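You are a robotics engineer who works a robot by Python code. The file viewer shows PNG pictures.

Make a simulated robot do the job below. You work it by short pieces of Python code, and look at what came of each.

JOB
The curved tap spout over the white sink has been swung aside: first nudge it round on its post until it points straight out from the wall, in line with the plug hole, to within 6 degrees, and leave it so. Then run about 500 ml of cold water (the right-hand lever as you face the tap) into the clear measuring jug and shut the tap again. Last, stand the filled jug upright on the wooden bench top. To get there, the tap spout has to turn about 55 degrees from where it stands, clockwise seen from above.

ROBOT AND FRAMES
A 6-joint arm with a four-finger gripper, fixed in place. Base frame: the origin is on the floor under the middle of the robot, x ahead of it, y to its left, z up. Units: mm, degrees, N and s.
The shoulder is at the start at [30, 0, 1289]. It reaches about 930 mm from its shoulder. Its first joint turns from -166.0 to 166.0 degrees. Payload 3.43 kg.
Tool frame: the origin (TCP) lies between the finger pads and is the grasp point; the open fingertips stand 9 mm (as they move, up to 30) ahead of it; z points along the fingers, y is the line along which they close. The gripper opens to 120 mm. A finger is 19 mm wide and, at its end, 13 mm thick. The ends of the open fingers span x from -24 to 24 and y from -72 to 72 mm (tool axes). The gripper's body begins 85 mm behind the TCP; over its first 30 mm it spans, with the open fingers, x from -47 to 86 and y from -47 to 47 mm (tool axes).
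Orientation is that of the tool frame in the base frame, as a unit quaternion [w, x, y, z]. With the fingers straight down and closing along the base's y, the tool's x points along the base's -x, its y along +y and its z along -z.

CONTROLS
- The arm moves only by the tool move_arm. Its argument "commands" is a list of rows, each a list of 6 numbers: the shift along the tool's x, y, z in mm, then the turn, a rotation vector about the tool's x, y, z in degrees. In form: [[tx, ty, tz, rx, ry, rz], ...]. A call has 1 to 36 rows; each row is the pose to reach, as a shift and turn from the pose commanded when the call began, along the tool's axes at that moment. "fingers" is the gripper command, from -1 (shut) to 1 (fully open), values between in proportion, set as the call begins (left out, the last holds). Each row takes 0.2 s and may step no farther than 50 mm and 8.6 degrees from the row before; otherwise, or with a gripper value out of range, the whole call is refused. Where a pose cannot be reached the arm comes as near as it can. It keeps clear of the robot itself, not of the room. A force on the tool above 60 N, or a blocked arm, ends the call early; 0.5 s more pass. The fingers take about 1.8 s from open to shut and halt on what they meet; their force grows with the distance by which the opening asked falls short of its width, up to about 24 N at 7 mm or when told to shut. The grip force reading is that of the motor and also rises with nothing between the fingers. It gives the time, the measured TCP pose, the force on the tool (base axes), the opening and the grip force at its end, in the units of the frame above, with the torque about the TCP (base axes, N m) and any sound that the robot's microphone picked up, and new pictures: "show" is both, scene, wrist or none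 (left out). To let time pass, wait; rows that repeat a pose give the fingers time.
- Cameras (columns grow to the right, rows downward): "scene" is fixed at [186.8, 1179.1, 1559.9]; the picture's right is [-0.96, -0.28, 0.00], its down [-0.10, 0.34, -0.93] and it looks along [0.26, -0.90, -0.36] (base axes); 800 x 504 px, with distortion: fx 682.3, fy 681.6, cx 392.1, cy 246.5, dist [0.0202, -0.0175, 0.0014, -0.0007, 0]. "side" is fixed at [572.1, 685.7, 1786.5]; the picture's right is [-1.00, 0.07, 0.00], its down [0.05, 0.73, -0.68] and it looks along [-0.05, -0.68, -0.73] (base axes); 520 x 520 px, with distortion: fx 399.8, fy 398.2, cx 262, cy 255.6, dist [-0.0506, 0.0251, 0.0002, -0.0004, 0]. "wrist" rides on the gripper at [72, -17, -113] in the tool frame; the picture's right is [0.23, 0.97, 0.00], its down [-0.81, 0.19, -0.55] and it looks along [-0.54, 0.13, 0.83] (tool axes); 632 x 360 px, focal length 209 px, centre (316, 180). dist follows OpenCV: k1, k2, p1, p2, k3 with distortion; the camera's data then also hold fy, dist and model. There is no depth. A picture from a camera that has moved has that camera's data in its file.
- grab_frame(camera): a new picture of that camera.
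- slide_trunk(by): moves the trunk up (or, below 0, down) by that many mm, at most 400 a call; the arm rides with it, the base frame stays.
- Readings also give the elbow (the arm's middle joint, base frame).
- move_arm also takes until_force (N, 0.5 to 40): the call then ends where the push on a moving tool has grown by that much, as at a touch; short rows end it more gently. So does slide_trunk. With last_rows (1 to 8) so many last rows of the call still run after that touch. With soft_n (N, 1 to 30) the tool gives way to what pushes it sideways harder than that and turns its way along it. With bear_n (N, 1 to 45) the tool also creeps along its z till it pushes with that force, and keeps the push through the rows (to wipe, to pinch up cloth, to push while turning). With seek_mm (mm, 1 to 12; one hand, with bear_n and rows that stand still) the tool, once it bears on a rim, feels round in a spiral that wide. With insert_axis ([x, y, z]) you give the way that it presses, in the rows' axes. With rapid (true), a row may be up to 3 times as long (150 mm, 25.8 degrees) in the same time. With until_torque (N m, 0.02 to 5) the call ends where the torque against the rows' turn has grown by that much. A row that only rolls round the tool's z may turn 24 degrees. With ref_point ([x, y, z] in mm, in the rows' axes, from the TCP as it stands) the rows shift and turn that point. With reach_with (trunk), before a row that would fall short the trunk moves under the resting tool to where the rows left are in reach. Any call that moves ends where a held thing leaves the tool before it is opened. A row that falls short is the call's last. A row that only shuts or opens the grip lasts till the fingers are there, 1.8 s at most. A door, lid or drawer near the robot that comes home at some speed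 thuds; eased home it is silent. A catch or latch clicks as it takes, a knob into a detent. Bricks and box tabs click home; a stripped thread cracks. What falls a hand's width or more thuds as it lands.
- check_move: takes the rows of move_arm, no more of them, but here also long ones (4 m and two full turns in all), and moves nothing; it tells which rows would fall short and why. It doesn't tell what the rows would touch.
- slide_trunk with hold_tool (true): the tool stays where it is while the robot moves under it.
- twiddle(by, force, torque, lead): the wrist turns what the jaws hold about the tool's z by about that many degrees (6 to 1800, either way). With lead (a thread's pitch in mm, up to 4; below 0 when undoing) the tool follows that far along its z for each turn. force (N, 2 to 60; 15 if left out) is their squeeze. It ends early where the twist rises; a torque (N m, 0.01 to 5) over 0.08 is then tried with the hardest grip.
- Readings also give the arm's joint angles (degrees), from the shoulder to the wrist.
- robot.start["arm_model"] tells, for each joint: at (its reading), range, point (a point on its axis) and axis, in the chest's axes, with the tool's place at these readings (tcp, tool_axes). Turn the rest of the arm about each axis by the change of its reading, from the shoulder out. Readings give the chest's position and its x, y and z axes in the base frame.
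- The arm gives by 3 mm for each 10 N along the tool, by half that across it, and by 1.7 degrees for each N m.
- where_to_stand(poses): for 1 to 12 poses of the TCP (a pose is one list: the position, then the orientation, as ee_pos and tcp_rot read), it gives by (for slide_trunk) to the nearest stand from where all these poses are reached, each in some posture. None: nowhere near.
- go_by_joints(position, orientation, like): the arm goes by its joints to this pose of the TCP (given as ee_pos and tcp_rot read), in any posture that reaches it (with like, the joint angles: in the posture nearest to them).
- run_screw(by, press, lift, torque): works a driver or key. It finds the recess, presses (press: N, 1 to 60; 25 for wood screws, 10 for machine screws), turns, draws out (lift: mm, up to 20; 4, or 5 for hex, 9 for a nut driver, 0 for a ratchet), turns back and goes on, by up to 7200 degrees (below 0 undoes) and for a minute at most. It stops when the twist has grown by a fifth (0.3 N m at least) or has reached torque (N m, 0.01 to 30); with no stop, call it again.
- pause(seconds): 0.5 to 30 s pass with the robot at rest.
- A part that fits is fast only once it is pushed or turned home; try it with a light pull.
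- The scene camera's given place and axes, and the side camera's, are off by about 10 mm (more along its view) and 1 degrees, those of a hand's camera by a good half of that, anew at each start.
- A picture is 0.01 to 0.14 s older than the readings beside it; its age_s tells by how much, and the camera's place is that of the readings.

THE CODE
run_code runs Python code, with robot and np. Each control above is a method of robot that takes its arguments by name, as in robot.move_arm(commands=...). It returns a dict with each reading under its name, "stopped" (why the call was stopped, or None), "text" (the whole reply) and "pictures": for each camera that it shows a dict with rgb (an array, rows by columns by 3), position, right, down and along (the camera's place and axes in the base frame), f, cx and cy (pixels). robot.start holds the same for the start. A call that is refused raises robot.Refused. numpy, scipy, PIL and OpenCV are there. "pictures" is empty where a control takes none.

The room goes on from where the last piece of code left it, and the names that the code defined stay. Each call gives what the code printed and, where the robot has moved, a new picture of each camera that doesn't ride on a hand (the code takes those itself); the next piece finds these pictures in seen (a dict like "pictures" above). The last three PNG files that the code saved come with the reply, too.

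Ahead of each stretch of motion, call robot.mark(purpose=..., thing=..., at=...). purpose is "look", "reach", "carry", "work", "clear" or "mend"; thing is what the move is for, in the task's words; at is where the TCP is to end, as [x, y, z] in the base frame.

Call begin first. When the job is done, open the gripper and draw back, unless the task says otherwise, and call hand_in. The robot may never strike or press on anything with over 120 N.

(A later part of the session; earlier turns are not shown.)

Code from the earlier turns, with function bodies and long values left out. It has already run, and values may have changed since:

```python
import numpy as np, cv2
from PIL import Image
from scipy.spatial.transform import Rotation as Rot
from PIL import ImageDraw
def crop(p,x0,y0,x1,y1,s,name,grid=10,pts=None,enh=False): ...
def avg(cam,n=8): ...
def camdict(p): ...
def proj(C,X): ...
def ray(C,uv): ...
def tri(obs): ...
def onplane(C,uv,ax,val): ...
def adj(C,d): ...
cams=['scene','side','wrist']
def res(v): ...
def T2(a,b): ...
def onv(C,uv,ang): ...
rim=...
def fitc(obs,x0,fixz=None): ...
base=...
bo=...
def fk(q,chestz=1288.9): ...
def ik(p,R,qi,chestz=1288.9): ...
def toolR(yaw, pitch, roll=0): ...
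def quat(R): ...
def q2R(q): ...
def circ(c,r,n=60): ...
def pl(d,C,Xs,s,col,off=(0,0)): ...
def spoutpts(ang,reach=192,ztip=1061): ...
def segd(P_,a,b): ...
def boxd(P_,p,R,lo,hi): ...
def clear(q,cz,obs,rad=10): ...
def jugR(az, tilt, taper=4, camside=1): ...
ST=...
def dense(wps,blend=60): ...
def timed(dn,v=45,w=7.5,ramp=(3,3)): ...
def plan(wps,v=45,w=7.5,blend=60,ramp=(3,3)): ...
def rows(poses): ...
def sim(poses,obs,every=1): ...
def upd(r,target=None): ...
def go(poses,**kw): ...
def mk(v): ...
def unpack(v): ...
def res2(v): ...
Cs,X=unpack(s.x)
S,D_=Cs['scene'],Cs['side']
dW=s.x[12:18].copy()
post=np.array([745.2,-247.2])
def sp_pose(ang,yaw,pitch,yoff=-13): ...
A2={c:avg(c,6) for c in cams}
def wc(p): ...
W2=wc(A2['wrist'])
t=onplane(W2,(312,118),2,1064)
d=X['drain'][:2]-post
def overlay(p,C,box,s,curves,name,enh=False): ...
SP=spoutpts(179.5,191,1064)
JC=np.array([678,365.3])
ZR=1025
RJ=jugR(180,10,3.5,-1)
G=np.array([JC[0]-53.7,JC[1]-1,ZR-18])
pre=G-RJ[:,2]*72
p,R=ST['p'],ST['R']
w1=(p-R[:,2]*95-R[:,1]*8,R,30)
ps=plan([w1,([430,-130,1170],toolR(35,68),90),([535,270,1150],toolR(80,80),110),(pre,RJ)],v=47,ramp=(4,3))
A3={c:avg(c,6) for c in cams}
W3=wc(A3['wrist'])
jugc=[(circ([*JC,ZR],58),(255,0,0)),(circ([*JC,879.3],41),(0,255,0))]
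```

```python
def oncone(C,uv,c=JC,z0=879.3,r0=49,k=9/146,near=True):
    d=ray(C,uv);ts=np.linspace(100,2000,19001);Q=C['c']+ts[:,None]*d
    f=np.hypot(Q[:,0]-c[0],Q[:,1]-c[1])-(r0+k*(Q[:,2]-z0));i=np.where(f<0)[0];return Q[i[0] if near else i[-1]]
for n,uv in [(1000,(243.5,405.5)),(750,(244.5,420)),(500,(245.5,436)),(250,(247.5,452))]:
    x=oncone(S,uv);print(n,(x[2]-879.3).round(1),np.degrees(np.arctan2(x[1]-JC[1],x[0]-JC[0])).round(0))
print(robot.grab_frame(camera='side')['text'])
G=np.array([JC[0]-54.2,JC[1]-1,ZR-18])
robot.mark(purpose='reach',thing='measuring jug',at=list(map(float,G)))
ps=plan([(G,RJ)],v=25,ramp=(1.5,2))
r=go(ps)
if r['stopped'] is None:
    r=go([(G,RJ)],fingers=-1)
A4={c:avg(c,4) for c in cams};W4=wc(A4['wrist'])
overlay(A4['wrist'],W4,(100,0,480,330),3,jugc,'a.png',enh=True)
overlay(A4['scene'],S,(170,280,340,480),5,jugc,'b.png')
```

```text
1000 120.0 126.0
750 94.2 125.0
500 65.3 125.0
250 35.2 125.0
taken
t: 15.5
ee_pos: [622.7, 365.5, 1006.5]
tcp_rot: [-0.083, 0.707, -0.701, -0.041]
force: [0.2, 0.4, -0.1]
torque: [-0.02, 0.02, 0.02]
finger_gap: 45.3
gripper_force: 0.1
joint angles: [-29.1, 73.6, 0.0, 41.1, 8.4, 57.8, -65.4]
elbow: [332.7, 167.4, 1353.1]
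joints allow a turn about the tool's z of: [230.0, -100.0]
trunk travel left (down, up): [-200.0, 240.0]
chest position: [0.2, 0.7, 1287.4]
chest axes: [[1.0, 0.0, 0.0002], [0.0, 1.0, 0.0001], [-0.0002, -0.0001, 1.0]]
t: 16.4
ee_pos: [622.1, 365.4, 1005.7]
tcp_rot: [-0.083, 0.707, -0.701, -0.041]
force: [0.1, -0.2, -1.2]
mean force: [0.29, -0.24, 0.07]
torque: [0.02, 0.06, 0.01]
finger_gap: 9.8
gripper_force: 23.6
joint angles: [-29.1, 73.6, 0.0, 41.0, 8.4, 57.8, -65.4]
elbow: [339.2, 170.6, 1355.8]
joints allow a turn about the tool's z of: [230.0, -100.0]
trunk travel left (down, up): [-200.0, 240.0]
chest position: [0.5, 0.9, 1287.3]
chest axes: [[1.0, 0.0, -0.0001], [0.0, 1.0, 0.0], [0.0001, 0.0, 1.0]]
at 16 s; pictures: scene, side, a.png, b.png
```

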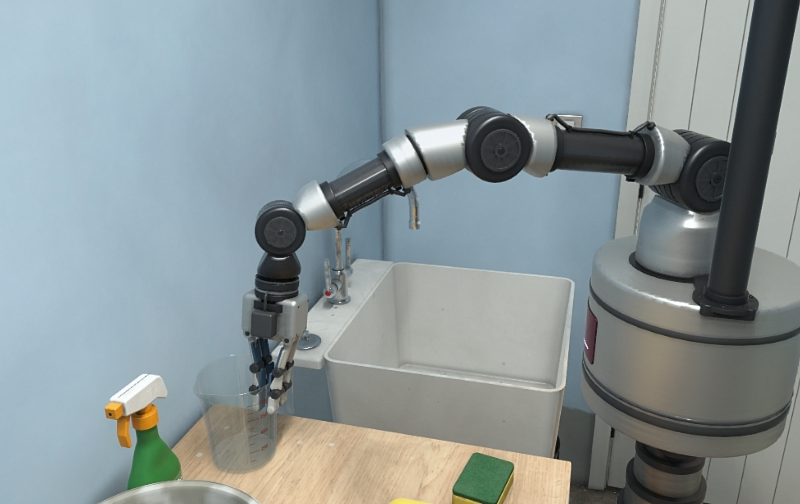

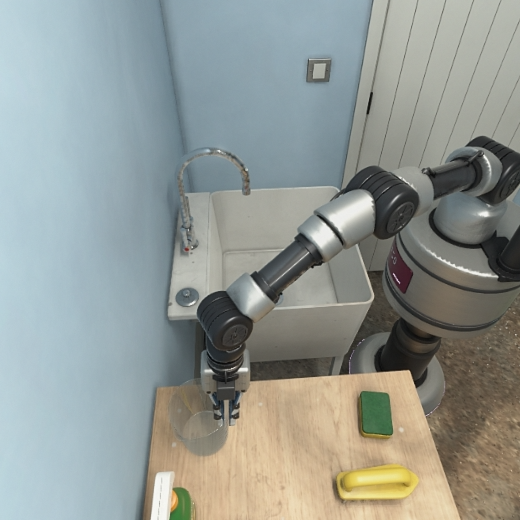

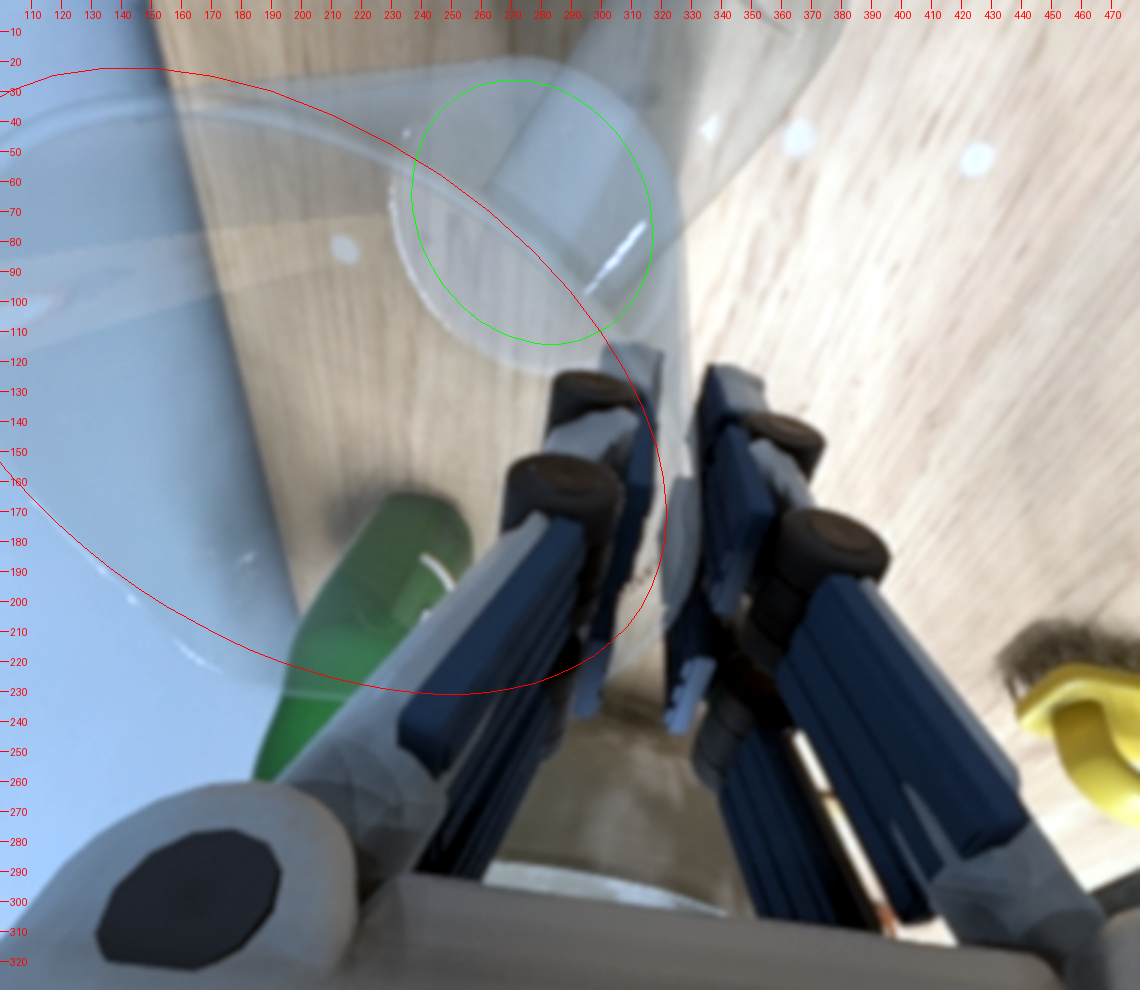

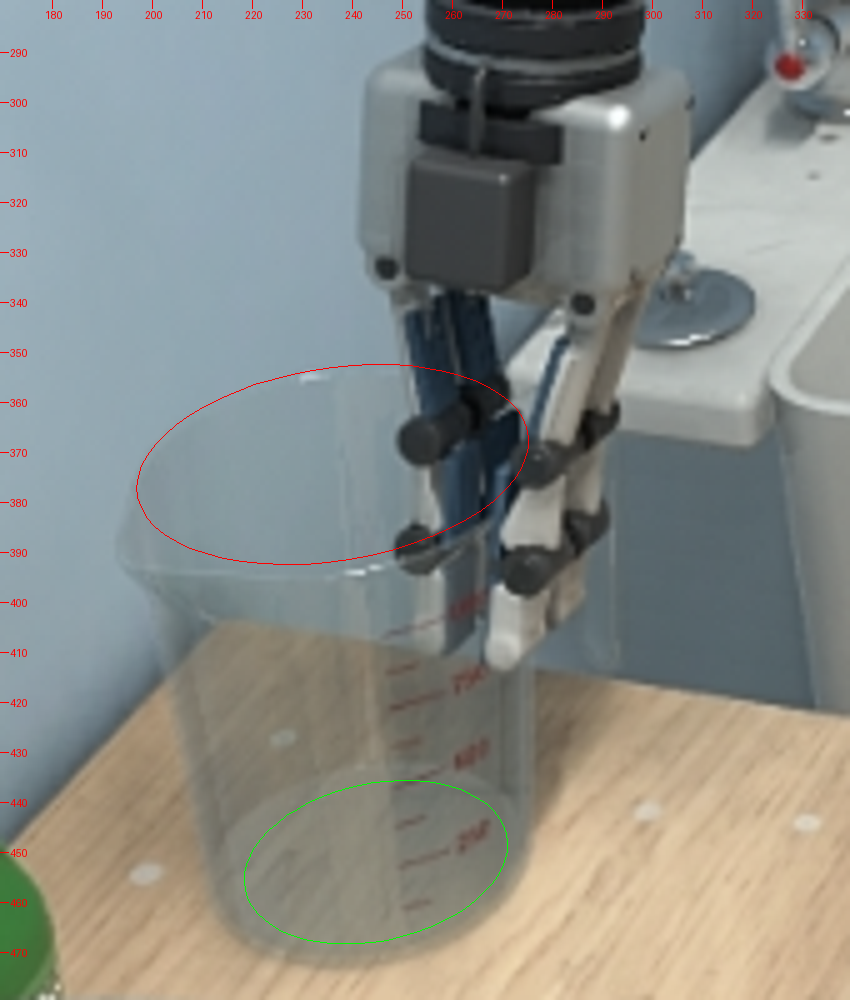

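```python
JOFF=np.array([56,3.5,-126.4])
H=np.array([570-54.5,-245-4.5,705])
ps=plan([(G+[-12,-8,60],RJ,35),([470,130,1070],RJ,90),([440,-110,1040],RJ,70),([470,-190,800],RJ,80),(H,RJ)],v=46,ramp=(4,4))
sim(ps,SP)
for a,_ in ps: print(a.round(0),(a+JOFF).round(0))
print(robot.check_move(commands=rows(ps))['text'])
```

```text
24 rows; ik err 0.0 max dq 13.9 end q [  32.   98.    0.   49.   17.   37. -137.] {'fore': 37, 'wrist': 19, 'neck': 46, 'body': 59, 'cam': 60}
[ 623.  364. 1013.] [679. 367. 886.]
[ 619.  361. 1029.] [675. 365. 903.]
[ 611.  353. 1055.] [667. 356. 929.]
[ 591.  322. 1067.] [647. 326. 941.]
[ 566.  283. 1068.] [622. 287. 942.]
[ 542.  244. 1068.] [598. 248. 942.]
[ 517.  206. 1069.] [573. 209. 943.]
[ 495.  165. 1069.] [551. 169. 942.]
[ 478.  123. 1067.] [534. 126. 940.]
[ 465.   79. 1063.] [521.  82. 937.]
[ 458.   34. 1058.] [514.  37. 932.]
[ 452.  -11. 1052.] [508.  -8. 926.]
[ 447.  -57. 1046.] [503. -53. 919.]
[ 444.  -98. 1026.] [500. -94. 900.]
[ 446. -125.  990.] [ 502. -122.  864.]
[ 452. -141.  947.] [ 508. -137.  821.]
[ 457. -155.  904.] [ 513. -152.  778.]
[ 463. -170.  861.] [ 519. -166.  734.]
[ 471. -187.  819.] [ 527. -183.  692.]
[ 483. -206.  779.] [ 539. -202.  652.]
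[ 496. -224.  746.] [ 552. -221.  619.]
[ 507. -238.  723.] [ 563. -235.  597.]
[ 513. -247.  710.] [ 569. -243.  583.]
[ 516. -250.  705.] [ 572. -246.  579.]
every row is in reach
at 16 s; pictures: scene, side
```

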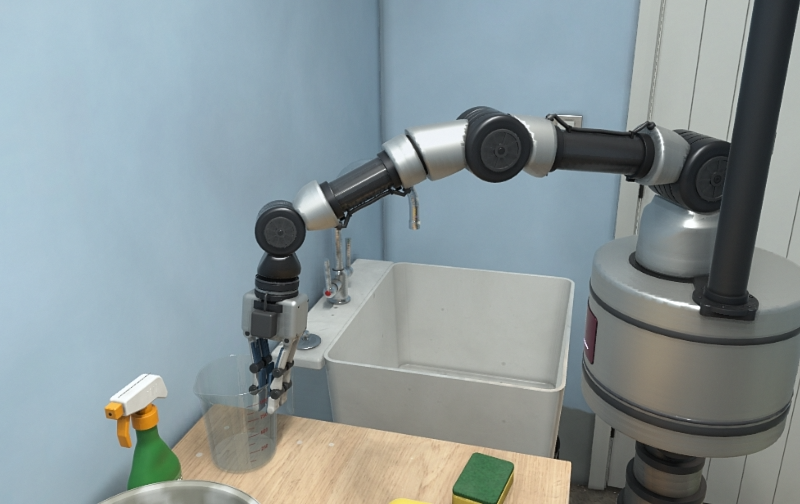

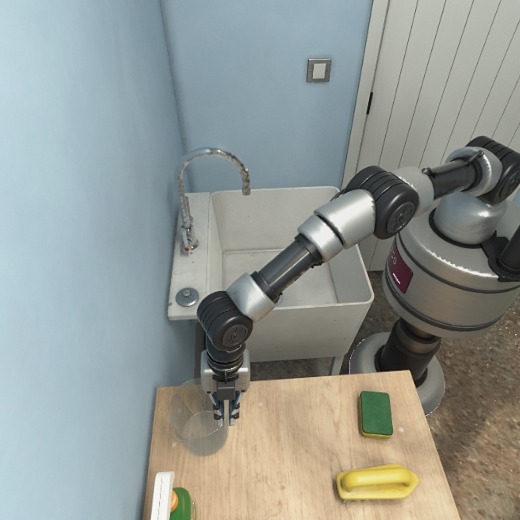

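```python
H=np.array([514.5,-248.5,705])
ps=plan([(G+[-12,-8,55],RJ,35),([450,130,1065],RJ,90),([415,-95,1045],RJ,65),([425,-150,745],RJ,80),(H,RJ)],v=46,ramp=(4,4))
sim(ps,SP)
print([(a+JOFF).round(0).tolist() for a,_ in ps[11:18]])
robot.mark(purpose='carry',thing='measuring jug',at=[514.5,-248.5,686])
r=go(ps)
r=robot.pause(seconds=1.5);print(r['text']);TARE=r
A5={c:avg(c,4) for c in cams};W5=wc(A5['wrist'])
jb=ST['pm']+JOFF
jugc=[(circ(jb+[0,0,146],58),(255,0,0)),(circ(jb,48),(0,255,0))]
overlay(A5['wrist'],W5,(100,0,560,330),3,jugc,'a.png',enh=True)
overlay(A5['side'],D_,(200,220,310,330),8,jugc,'b.png')
```

```text
25 rows; ik err 0.0 max dq 14.3 end q [  32.   98.    0.   49.   18.   36. -137.] {'fore': 48, 'wrist': 59, 'neck': 82, 'body': 109, 'cam': 93}
[[485.0, 0.0, 927.0], [478.0, -45.0, 921.0], [474.0, -84.0, 899.0], [473.0, -103.0, 858.0], [475.0, -111.0, 813.0], [476.0, -119.0, 768.0], [478.0, -127.0, 723.0]]
t: 21.9
ee_pos: [513.7, -248.5, 703.2]
tcp_rot: [-0.083, 0.707, -0.701, -0.041]
force: [-0.5, -1.0, -2.0]
torque: [0.0, 0.05, 0.03]
finger_gap: 9.8
gripper_force: 23.5
joint angles: [31.9, 98.3, 0.0, 49.0, 17.4, 36.6, -136.7]
elbow: [321.8, -181.4, 1200.6]
joints allow a turn about the tool's z of: [310.0, -30.0]
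trunk travel left (down, up): [-200.0, 240.0]
chest position: [0.5, 0.7, 1287.4]
chest axes: [[1.0, 0.0, -0.0001], [0.0, 1.0, 0.0001], [0.0001, -0.0001, 1.0]]
t: 23.4
ee_pos: [513.7, -248.4, 703.4]
tcp_rot: [-0.083, 0.707, -0.701, -0.041]
force: [0.4, 0.0, -1.7]
mean force: [0.2, 0.01, -1.52]
torque: [0.02, 0.07, -0.02]
finger_gap: 9.8
gripper_force: 23.7
joint angles: [31.8, 98.2, 0.0, 49.1, 17.4, 36.5, -136.7]
elbow: [324.1, -180.9, 1203.3]
trunk travel left (down, up): [-200.0, 240.0]
chest position: [0.5, 0.7, 1287.3]
chest axes: [[1.0, 0.0, -0.0001], [0.0, 1.0, 0.0], [0.0001, 0.0, 1.0]]
at 23 s; pictures: scene, side, a.png, b.png
```

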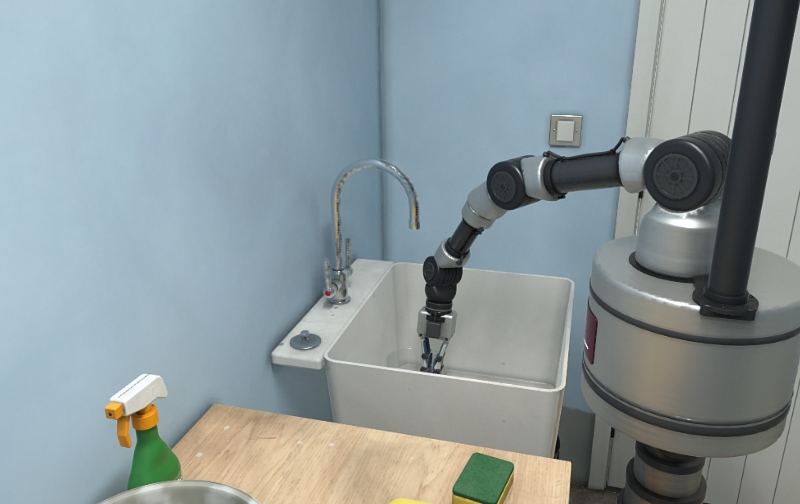

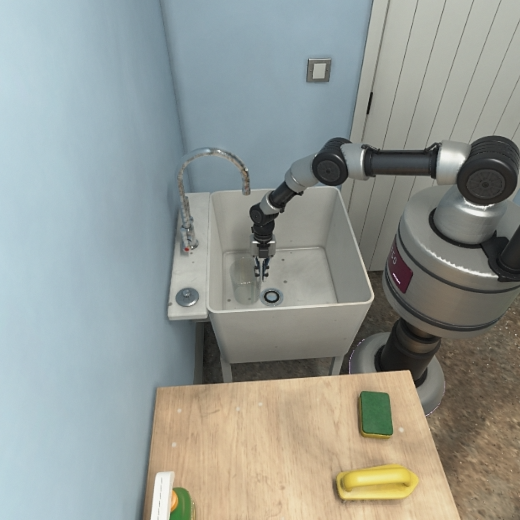

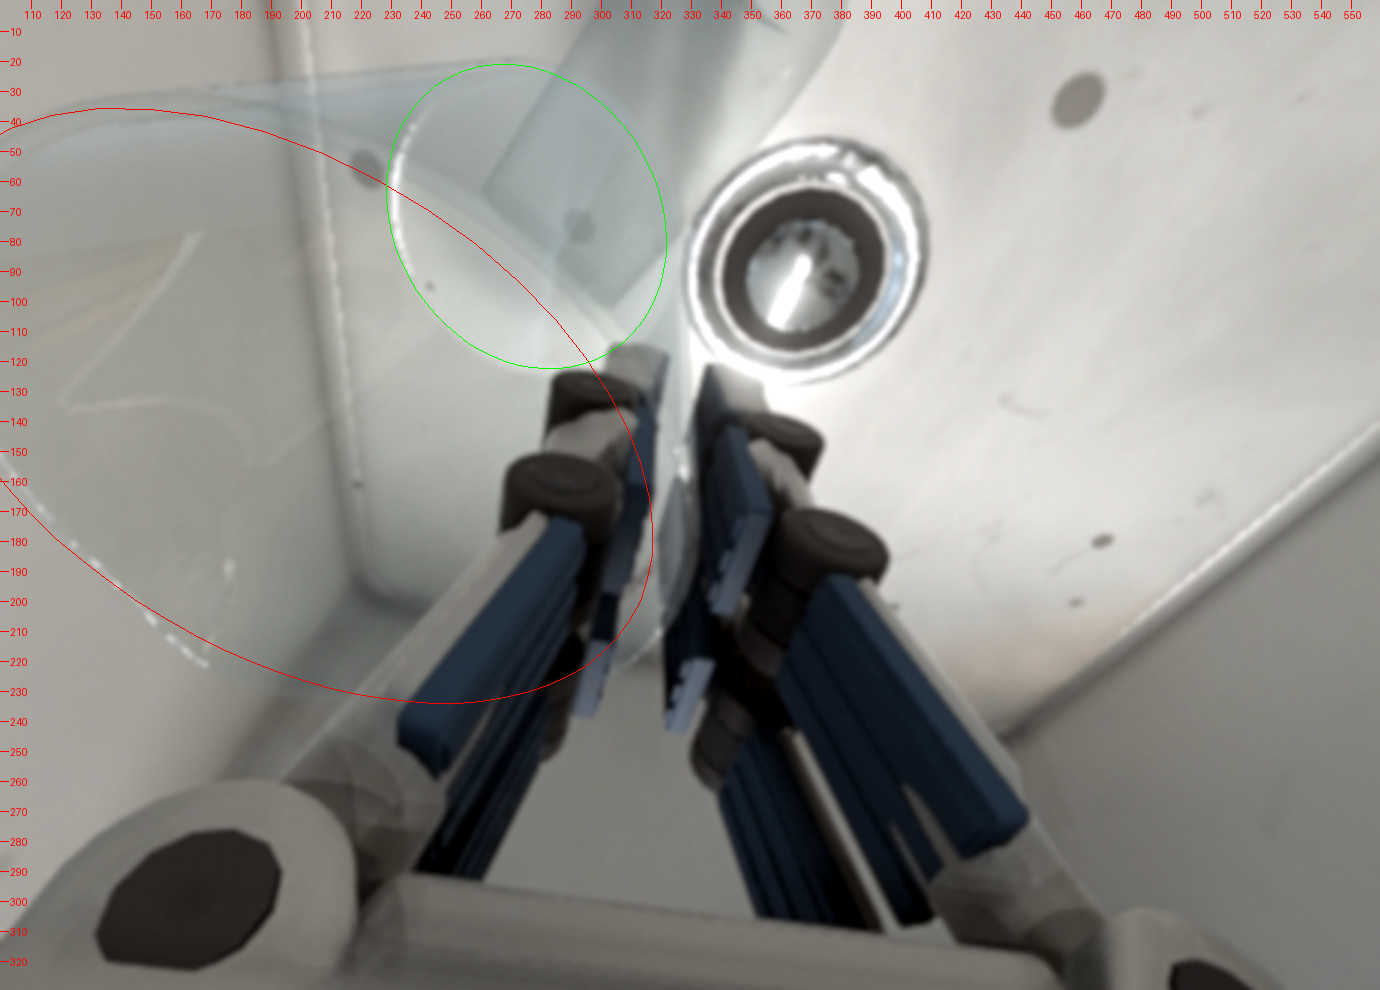

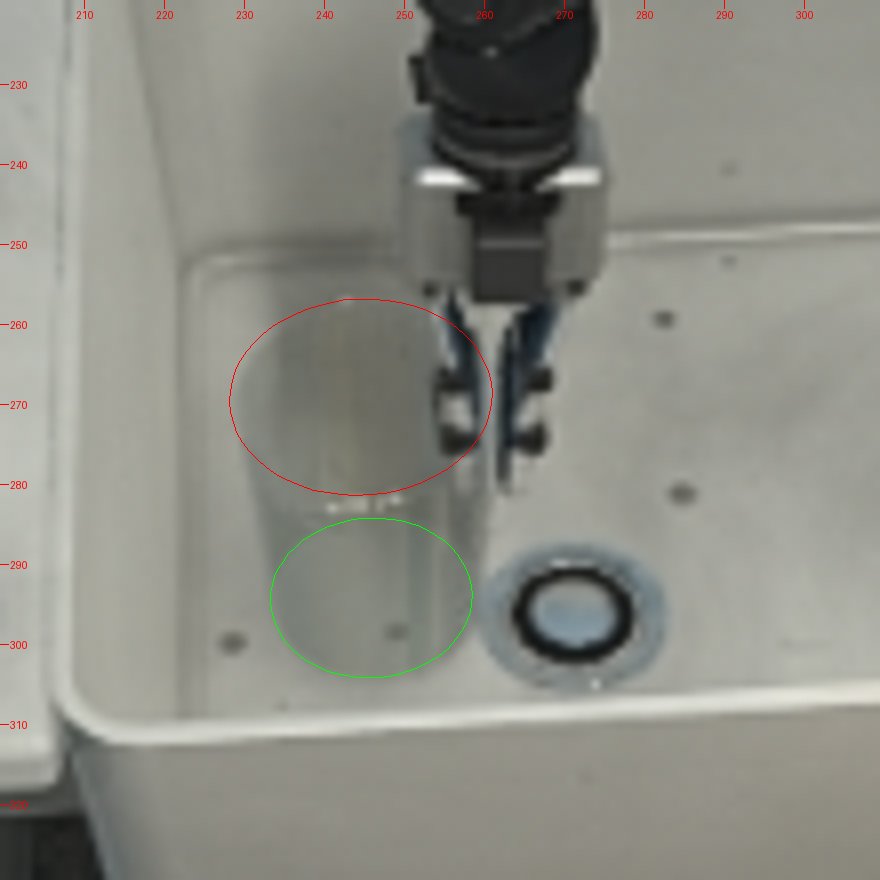

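```python
for n,a,b in [('f1',(292.5,75),(249.1,298.5)),('f2',(222,56),(228.5,299.9)),('f3',(458.5,33),(284.7,281)),('drain',(367.5,86),(270.9,296.3))]:
    print(n,tri([(W5,a),(D_,b)]).round(1))
print(ST['p'])
tgt=np.array([516,-248.5,676])
ps=[(ST['p']+(tgt-ST['p'])*k/10,RJ) for k in range(1,11)]
r=go(ps,until_force=2.5)
```

```text
f1 [ 557.6 -244.3  548.1]
f2 [ 637.3 -243.3  547.9]
f3 [ 410.8 -321.3  549.7]
drain [ 471.8 -253.3  542.9]
[ 514.5 -248.5  705. ]
t: 26.1
ee_pos: [514.6, -247.6, 676.7]
tcp_rot: [-0.083, 0.707, -0.701, -0.041]
force: [0.1, -0.6, 0.1]
torque: [-0.02, 0.1, -0.01]
finger_gap: 9.8
gripper_force: 24.0
joint angles: [31.7, 104.5, 0.0, 39.9, 16.3, 39.2, -135.2]
elbow: [311.9, -174.9, 1165.1]
joints allow a turn about the tool's z of: [300.0, -30.0]
trunk travel left (down, up): [-200.0, 240.0]
chest position: [0.4, 0.8, 1287.3]
chest axes: [[1.0, 0.0, 0.0], [0.0, 1.0, 0.0], [0.0, 0.0, 1.0]]
stopped in row 10: the force on the tool changed by as much as was asked; the commanded pose now lies on the row's line, as far along as the tool got
at 26 s; pictures: scene, side
```

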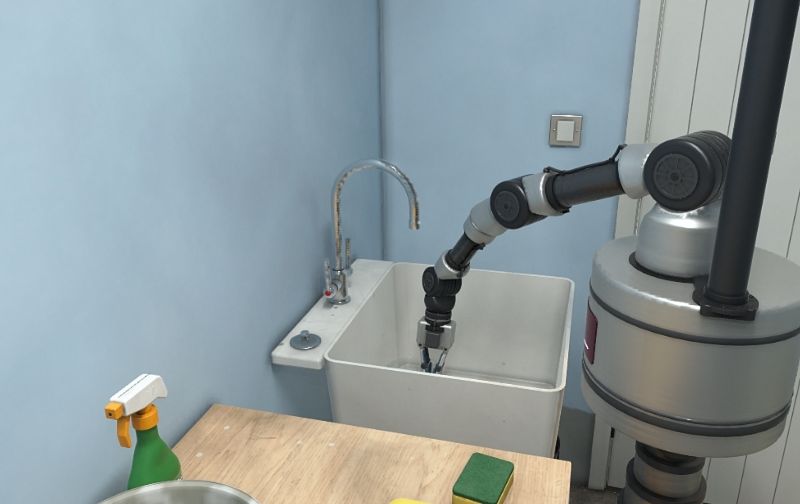

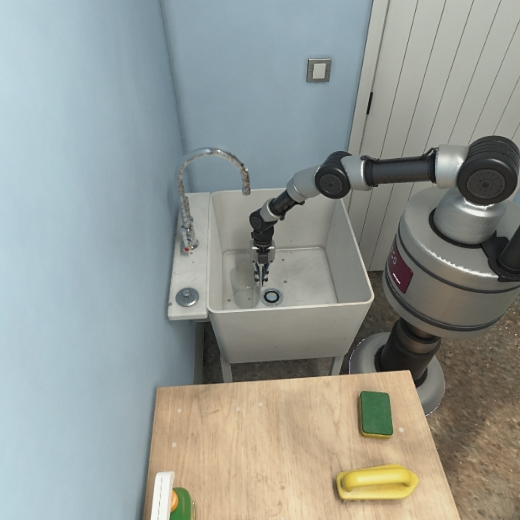

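```python
ST['p']=np.array([515.5,-248.3,678.0]);ST['R']=RJ
JS=ST['pm']+JOFF;print(JS)
HUB=np.array([744.7,-322.2,912.0]);RL=toolR(12,27)
GL=HUB+[0,0,58]-RL[:,2]*12;preL=GL-RL[:,2]*60
p=ST['p']
ps=plan([(p-RJ[:,2]*72,RJ,18),([500,-335,850],toolR(60,70),70),([590,-350,975],toolR(18,40),60),(preL,RL)],v=44,ramp=(3,3))
sim(ps,SP)
jug_obs=circ(JS+[0,0,146],58);ledge=np.array([[686,y,z] for y in np.linspace(-520,20,55) for z in (861,800,750)])
for a,B in ps: print(a.round(0),round(boxd(jug_obs,a,B,[-24,-42,-85],[24,-20,29])),round(boxd(jug_obs,a,B,[-24,20,-85],[24,42,29])),round(boxd(ledge,a,B,[-24,-45,-85],[24,45,29])),round(boxd(ledge,a,B,[30,-40,-145],[100,5,-95])))
print(robot.check_move(commands=rows(ps))['text'])
```

```text
[ 570.6 -244.1  550.3]
18 rows; ik err 0.0 max dq 9.8 end q [  41.   74.    0.   68.  101.   47. -138.] {'fore': 40, 'wrist': 36, 'neck': 64, 'body': 57, 'cam': 105}
[ 515. -250.  685.] 10 18 130 136
[ 514. -253.  706.] 10 18 130 138
[ 512. -260.  740.] 15 24 130 141
[ 509. -277.  770.] 43 51 128 148
[ 506. -294.  794.] 68 75 130 158
[ 505. -309.  816.] 95 99 127 170
[ 508. -322.  838.] 119 120 125 182
[ 514. -331.  859.] 140 138 117 192
[ 523. -337.  878.] 158 153 106 201
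[ 534. -341.  897.] 175 167 98 207
[ 546. -343.  914.] 191 181 95 213
[ 559. -345.  932.] 208 197 97 218
[ 574. -346.  949.] 225 214 100 220
[ 595. -346.  967.] 243 232 98 218
[ 623. -344.  983.] 262 251 95 204
[ 655. -340.  995.] 279 266 99 178
[ 675. -337. 1001.] 290 277 105 161
[ 682. -336. 1003.] 294 280 107 156
every row is in reach
at 26 s; pictures: scene, side
```

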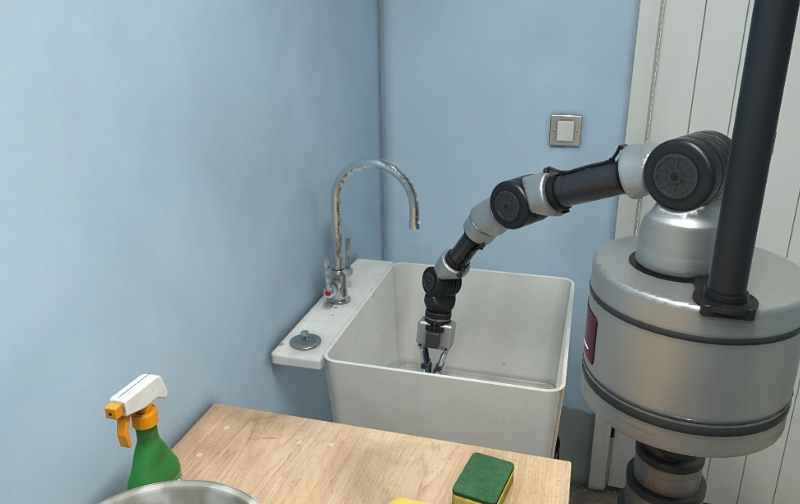

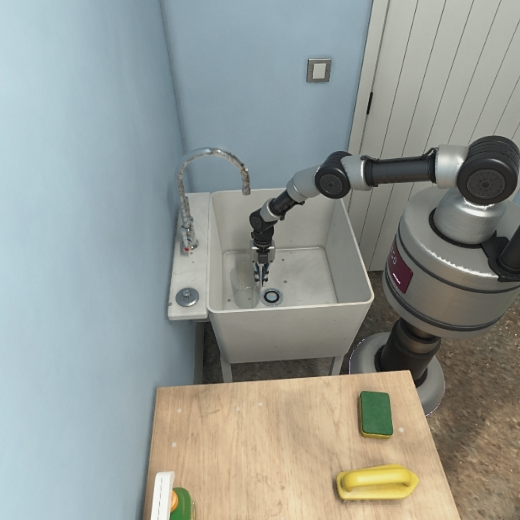

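```python
ps=plan([(p-RJ[:,2]*72,RJ,18),([480,-335,845],toolR(60,70),70),([575,-352,975],toolR(18,40),60),(preL,RL)],v=44,ramp=(3,3))
sim(ps,SP)
robot.mark(purpose='clear',thing='measuring jug',at=list(map(float,p-RJ[:,2]*72)))
r=go([(ST['p'],RJ)],fingers=-0.33)
robot.mark(purpose='reach',thing='cold lever',at=list(map(float,preL)))
r=go(ps)
A6={c:avg(c,10) for c in cams};W6=wc(A6['wrist'])
rod=np.array([HUB,HUB+[0,0,83]])
overlay(A6['wrist'],W6,(180,0,480,260),4,[(rod,(255,0,0))],'a.png')
jugc=[(circ(JS+[0,0,146],58),(255,0,0)),(circ(JS,48),(0,255,0))]
overlay(A6['side'],D_,(200,220,310,330),8,jugc,'b.png')
crop(A6['side'],215,245,285,315,12,'c.png',enh=True)
```

```text
18 rows; ik err 0.0 max dq 9.6 end q [  41.   74.    0.   68.  101.   47. -138.] {'fore': 40, 'wrist': 37, 'neck': 64, 'body': 56, 'cam': 105}
t: 27.1
ee_pos: [514.6, -247.6, 676.7]
tcp_rot: [-0.083, 0.707, -0.701, -0.041]
force: [0.5, -0.1, 0.3]
mean force: [-0.03, 0.09, 0.32]
torque: [-0.02, 0.0, -0.01]
finger_gap: 40.1
gripper_force: 0.0
joint angles: [31.7, 104.5, 0.0, 40.0, 16.3, 39.2, -135.2]
elbow: [314.4, -176.3, 1167.4]
joints allow a turn about the tool's z of: [300.0, -30.0]
trunk travel left (down, up): [-200.0, 240.0]
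chest position: [0.4, 0.8, 1287.3]
chest axes: [[1.0, 0.0, 0.0], [0.0, 1.0, 0.0], [0.0, 0.0, 1.0]]
t: 31.2
ee_pos: [683.3, -334.7, 1000.7]
tcp_rot: [0.517, -0.089, 0.849, 0.057]
force: [0.6, 0.1, 0.4]
torque: [-0.03, 0.01, -0.01]
finger_gap: 40.1
gripper_force: 0.0
joint angles: [41.1, 74.3, 0.0, 67.6, 100.8, 46.5, -136.8]
elbow: [295.8, -227.8, 1350.2]
joints allow a turn about the tool's z of: [310.0, -30.0]
trunk travel left (down, up): [-200.0, 240.0]
chest position: [0.4, 0.9, 1287.4]
chest axes: [[1.0, 0.0, 0.0], [0.0, 1.0, -0.0001], [0.0, 0.0001, 1.0]]
at 31 s; pictures: scene, side, a.png, b.png, c.png
```

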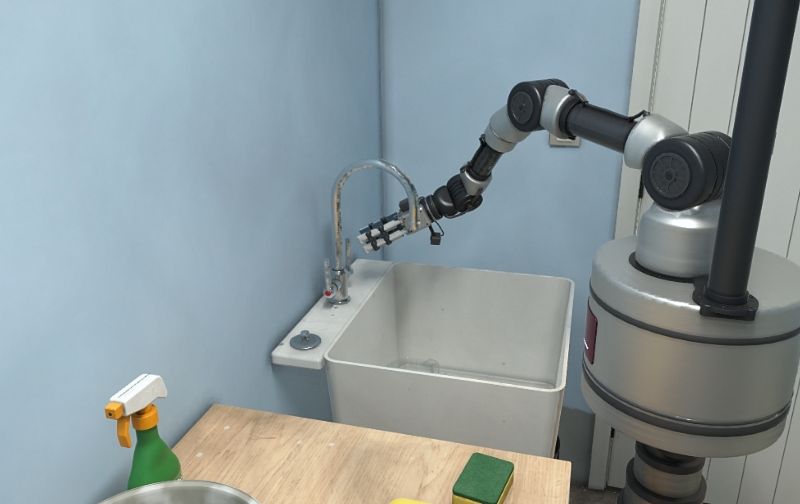

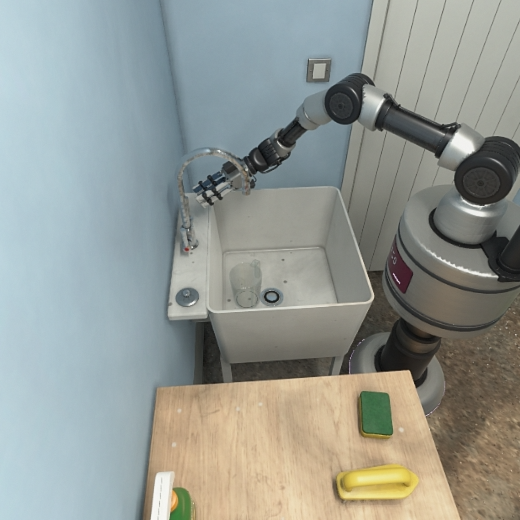

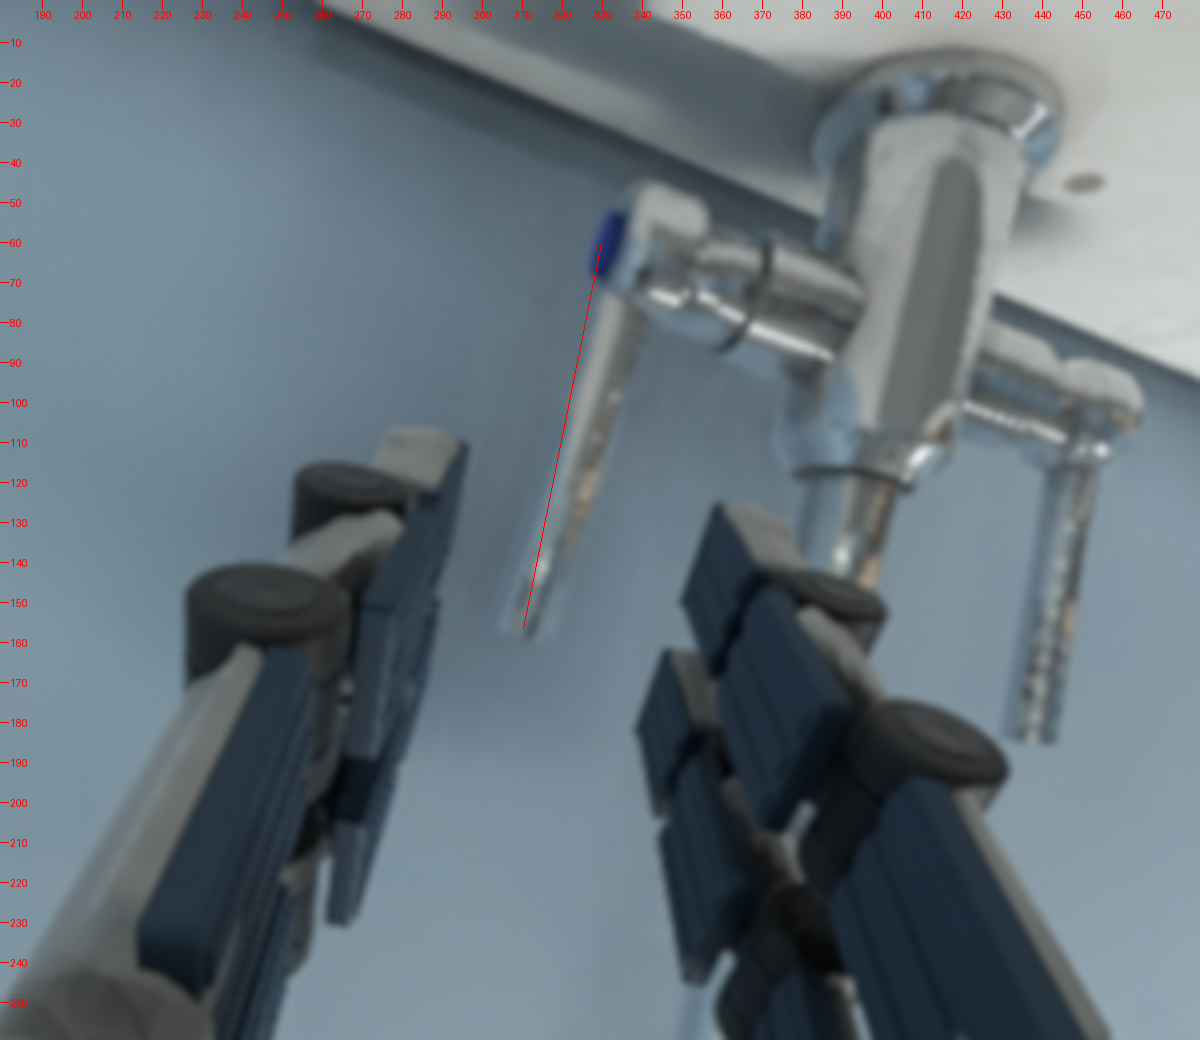

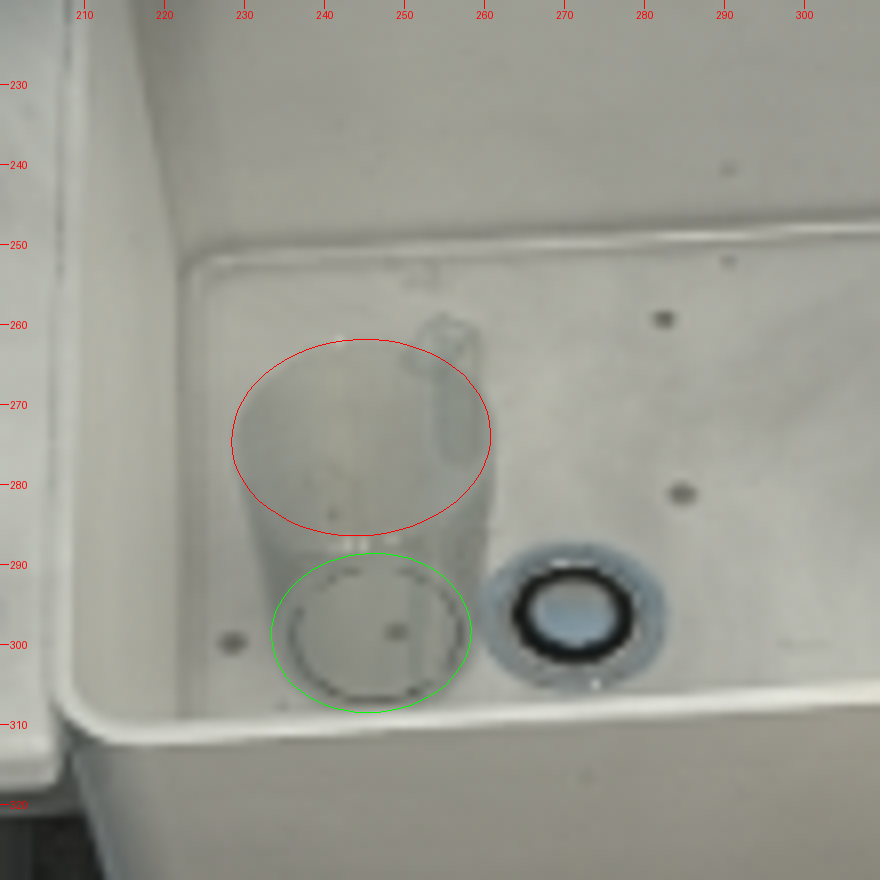

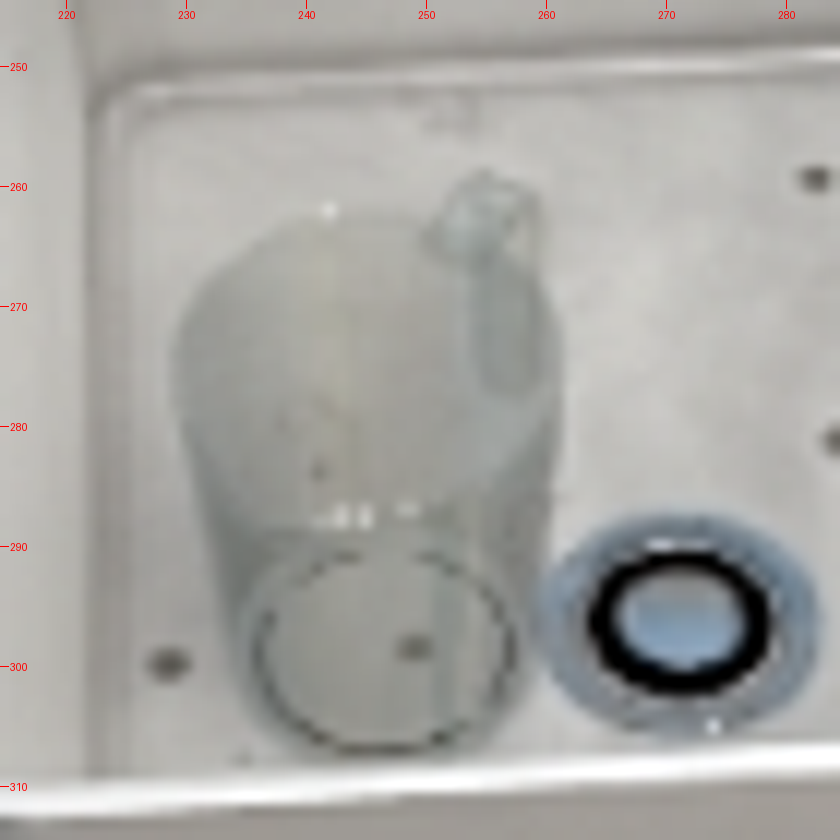

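```python
top=tri([(W6,(311,157.5)),(Cs['w1'],(362.3,80.3)),(W2,(217,89)),(S,(347.4,238))]);foot=onplane(W6,(335,77),0,top[0]);print(top,foot)
u=(top-foot)/np.linalg.norm(top-foot);gp=foot+u*(970-foot[2])/u[2]
z=toolR(12,27)[:,2];y=np.cross(u,z);y/=np.linalg.norm(y);RL=np.stack([np.cross(y,z),y,z],1);print(y,gp)
HUB=np.array([top[0],gp[1],912.]);GL=gp-z*12
def lev(th):
    Q=Rot.from_euler('y',-th,degrees=True).as_matrix();return HUB+Q@(GL-HUB),Q@RL
ps=plan([(GL,RL)],v=22,ramp=(1.5,2));sim(ps+[lev(t) for t in (5,10,20,30,40)],SP)
robot.mark(purpose='reach',thing='cold lever',at=list(map(float,GL)))
r=go(ps)
if r['stopped'] is None: r=go([(GL,RL)],fingers=-1)
A7={c:avg(c,12 if c=='side' else 4) for c in cams}
REF=np.mean([robot.grab_frame(camera='side')['pictures']['side']['rgb'].astype(float) for _ in range(20)],0)
crop(A7['wrist'],180,0,480,260,4,'a.png');crop(A7['scene'],310,180,470,320,6,'b.png')
one=robot.grab_frame(camera='side')['pictures']['side']['rgb'].astype(float);print((one-REF)[255:310,225:265].std((0,1)),(one-REF)[255:310,225:265].mean((0,1)))
```

```text
[ 744.89948769 -321.80909684  995.42514047] [ 744.89948769 -314.68891964  923.46005916]
[-0.15821757  0.98260662  0.09721844] [ 744.89948769 -319.29355038  970.        ]
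10 rows; ik err 0.6 max dq 29.7 end q [  41.  118.    0.   13.  126.   72. -143.] {'fore': 62, 'wrist': 61, 'neck': 62, 'body': 56, 'cam': 103}
t: 32.6
ee_pos: [735.4, -321.7, 972.8]
tcp_rot: [0.514, -0.041, 0.853, 0.082]
force: [-0.3, -0.5, 0.3]
torque: [0.03, 0.0, -0.01]
finger_gap: 40.1
gripper_force: 0.0
joint angles: [36.9, 83.5, 0.0, 51.7, 97.8, 42.4, -121.9]
elbow: [314.8, -211.5, 1292.3]
joints allow a turn about the tool's z of: [290.0, -50.0]
trunk travel left (down, up): [-200.0, 240.0]
chest position: [0.4, 0.8, 1287.4]
chest axes: [[1.0, 0.0, 0.0], [0.0, 1.0, 0.0], [0.0, 0.0, 1.0]]
t: 33.5
ee_pos: [734.6, -323.9, 972.6]
tcp_rot: [0.514, -0.038, 0.853, 0.084]
force: [2.2, -1.9, -0.4]
mean force: [0.69, -1.18, -0.07]
torque: [0.24, 0.06, -0.03]
finger_gap: 13.2
gripper_force: 23.6
joint angles: [37.0, 83.6, 0.0, 51.4, 97.4, 42.5, -121.1]
elbow: [315.1, -213.9, 1289.0]
joints allow a turn about the tool's z of: [290.0, -50.0]
trunk travel left (down, up): [-200.0, 240.0]
chest position: [0.6, 0.4, 1287.3]
chest axes: [[1.0, 0.0, -0.0002], [0.0, 1.0, 0.0003], [0.0002, -0.0003, 1.0]]
[0.7763544  0.77570953 0.79040106] [ 0.03581818  0.02706818 -0.00834091]
at 34 s; pictures: scene, side, a.png, b.png
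```

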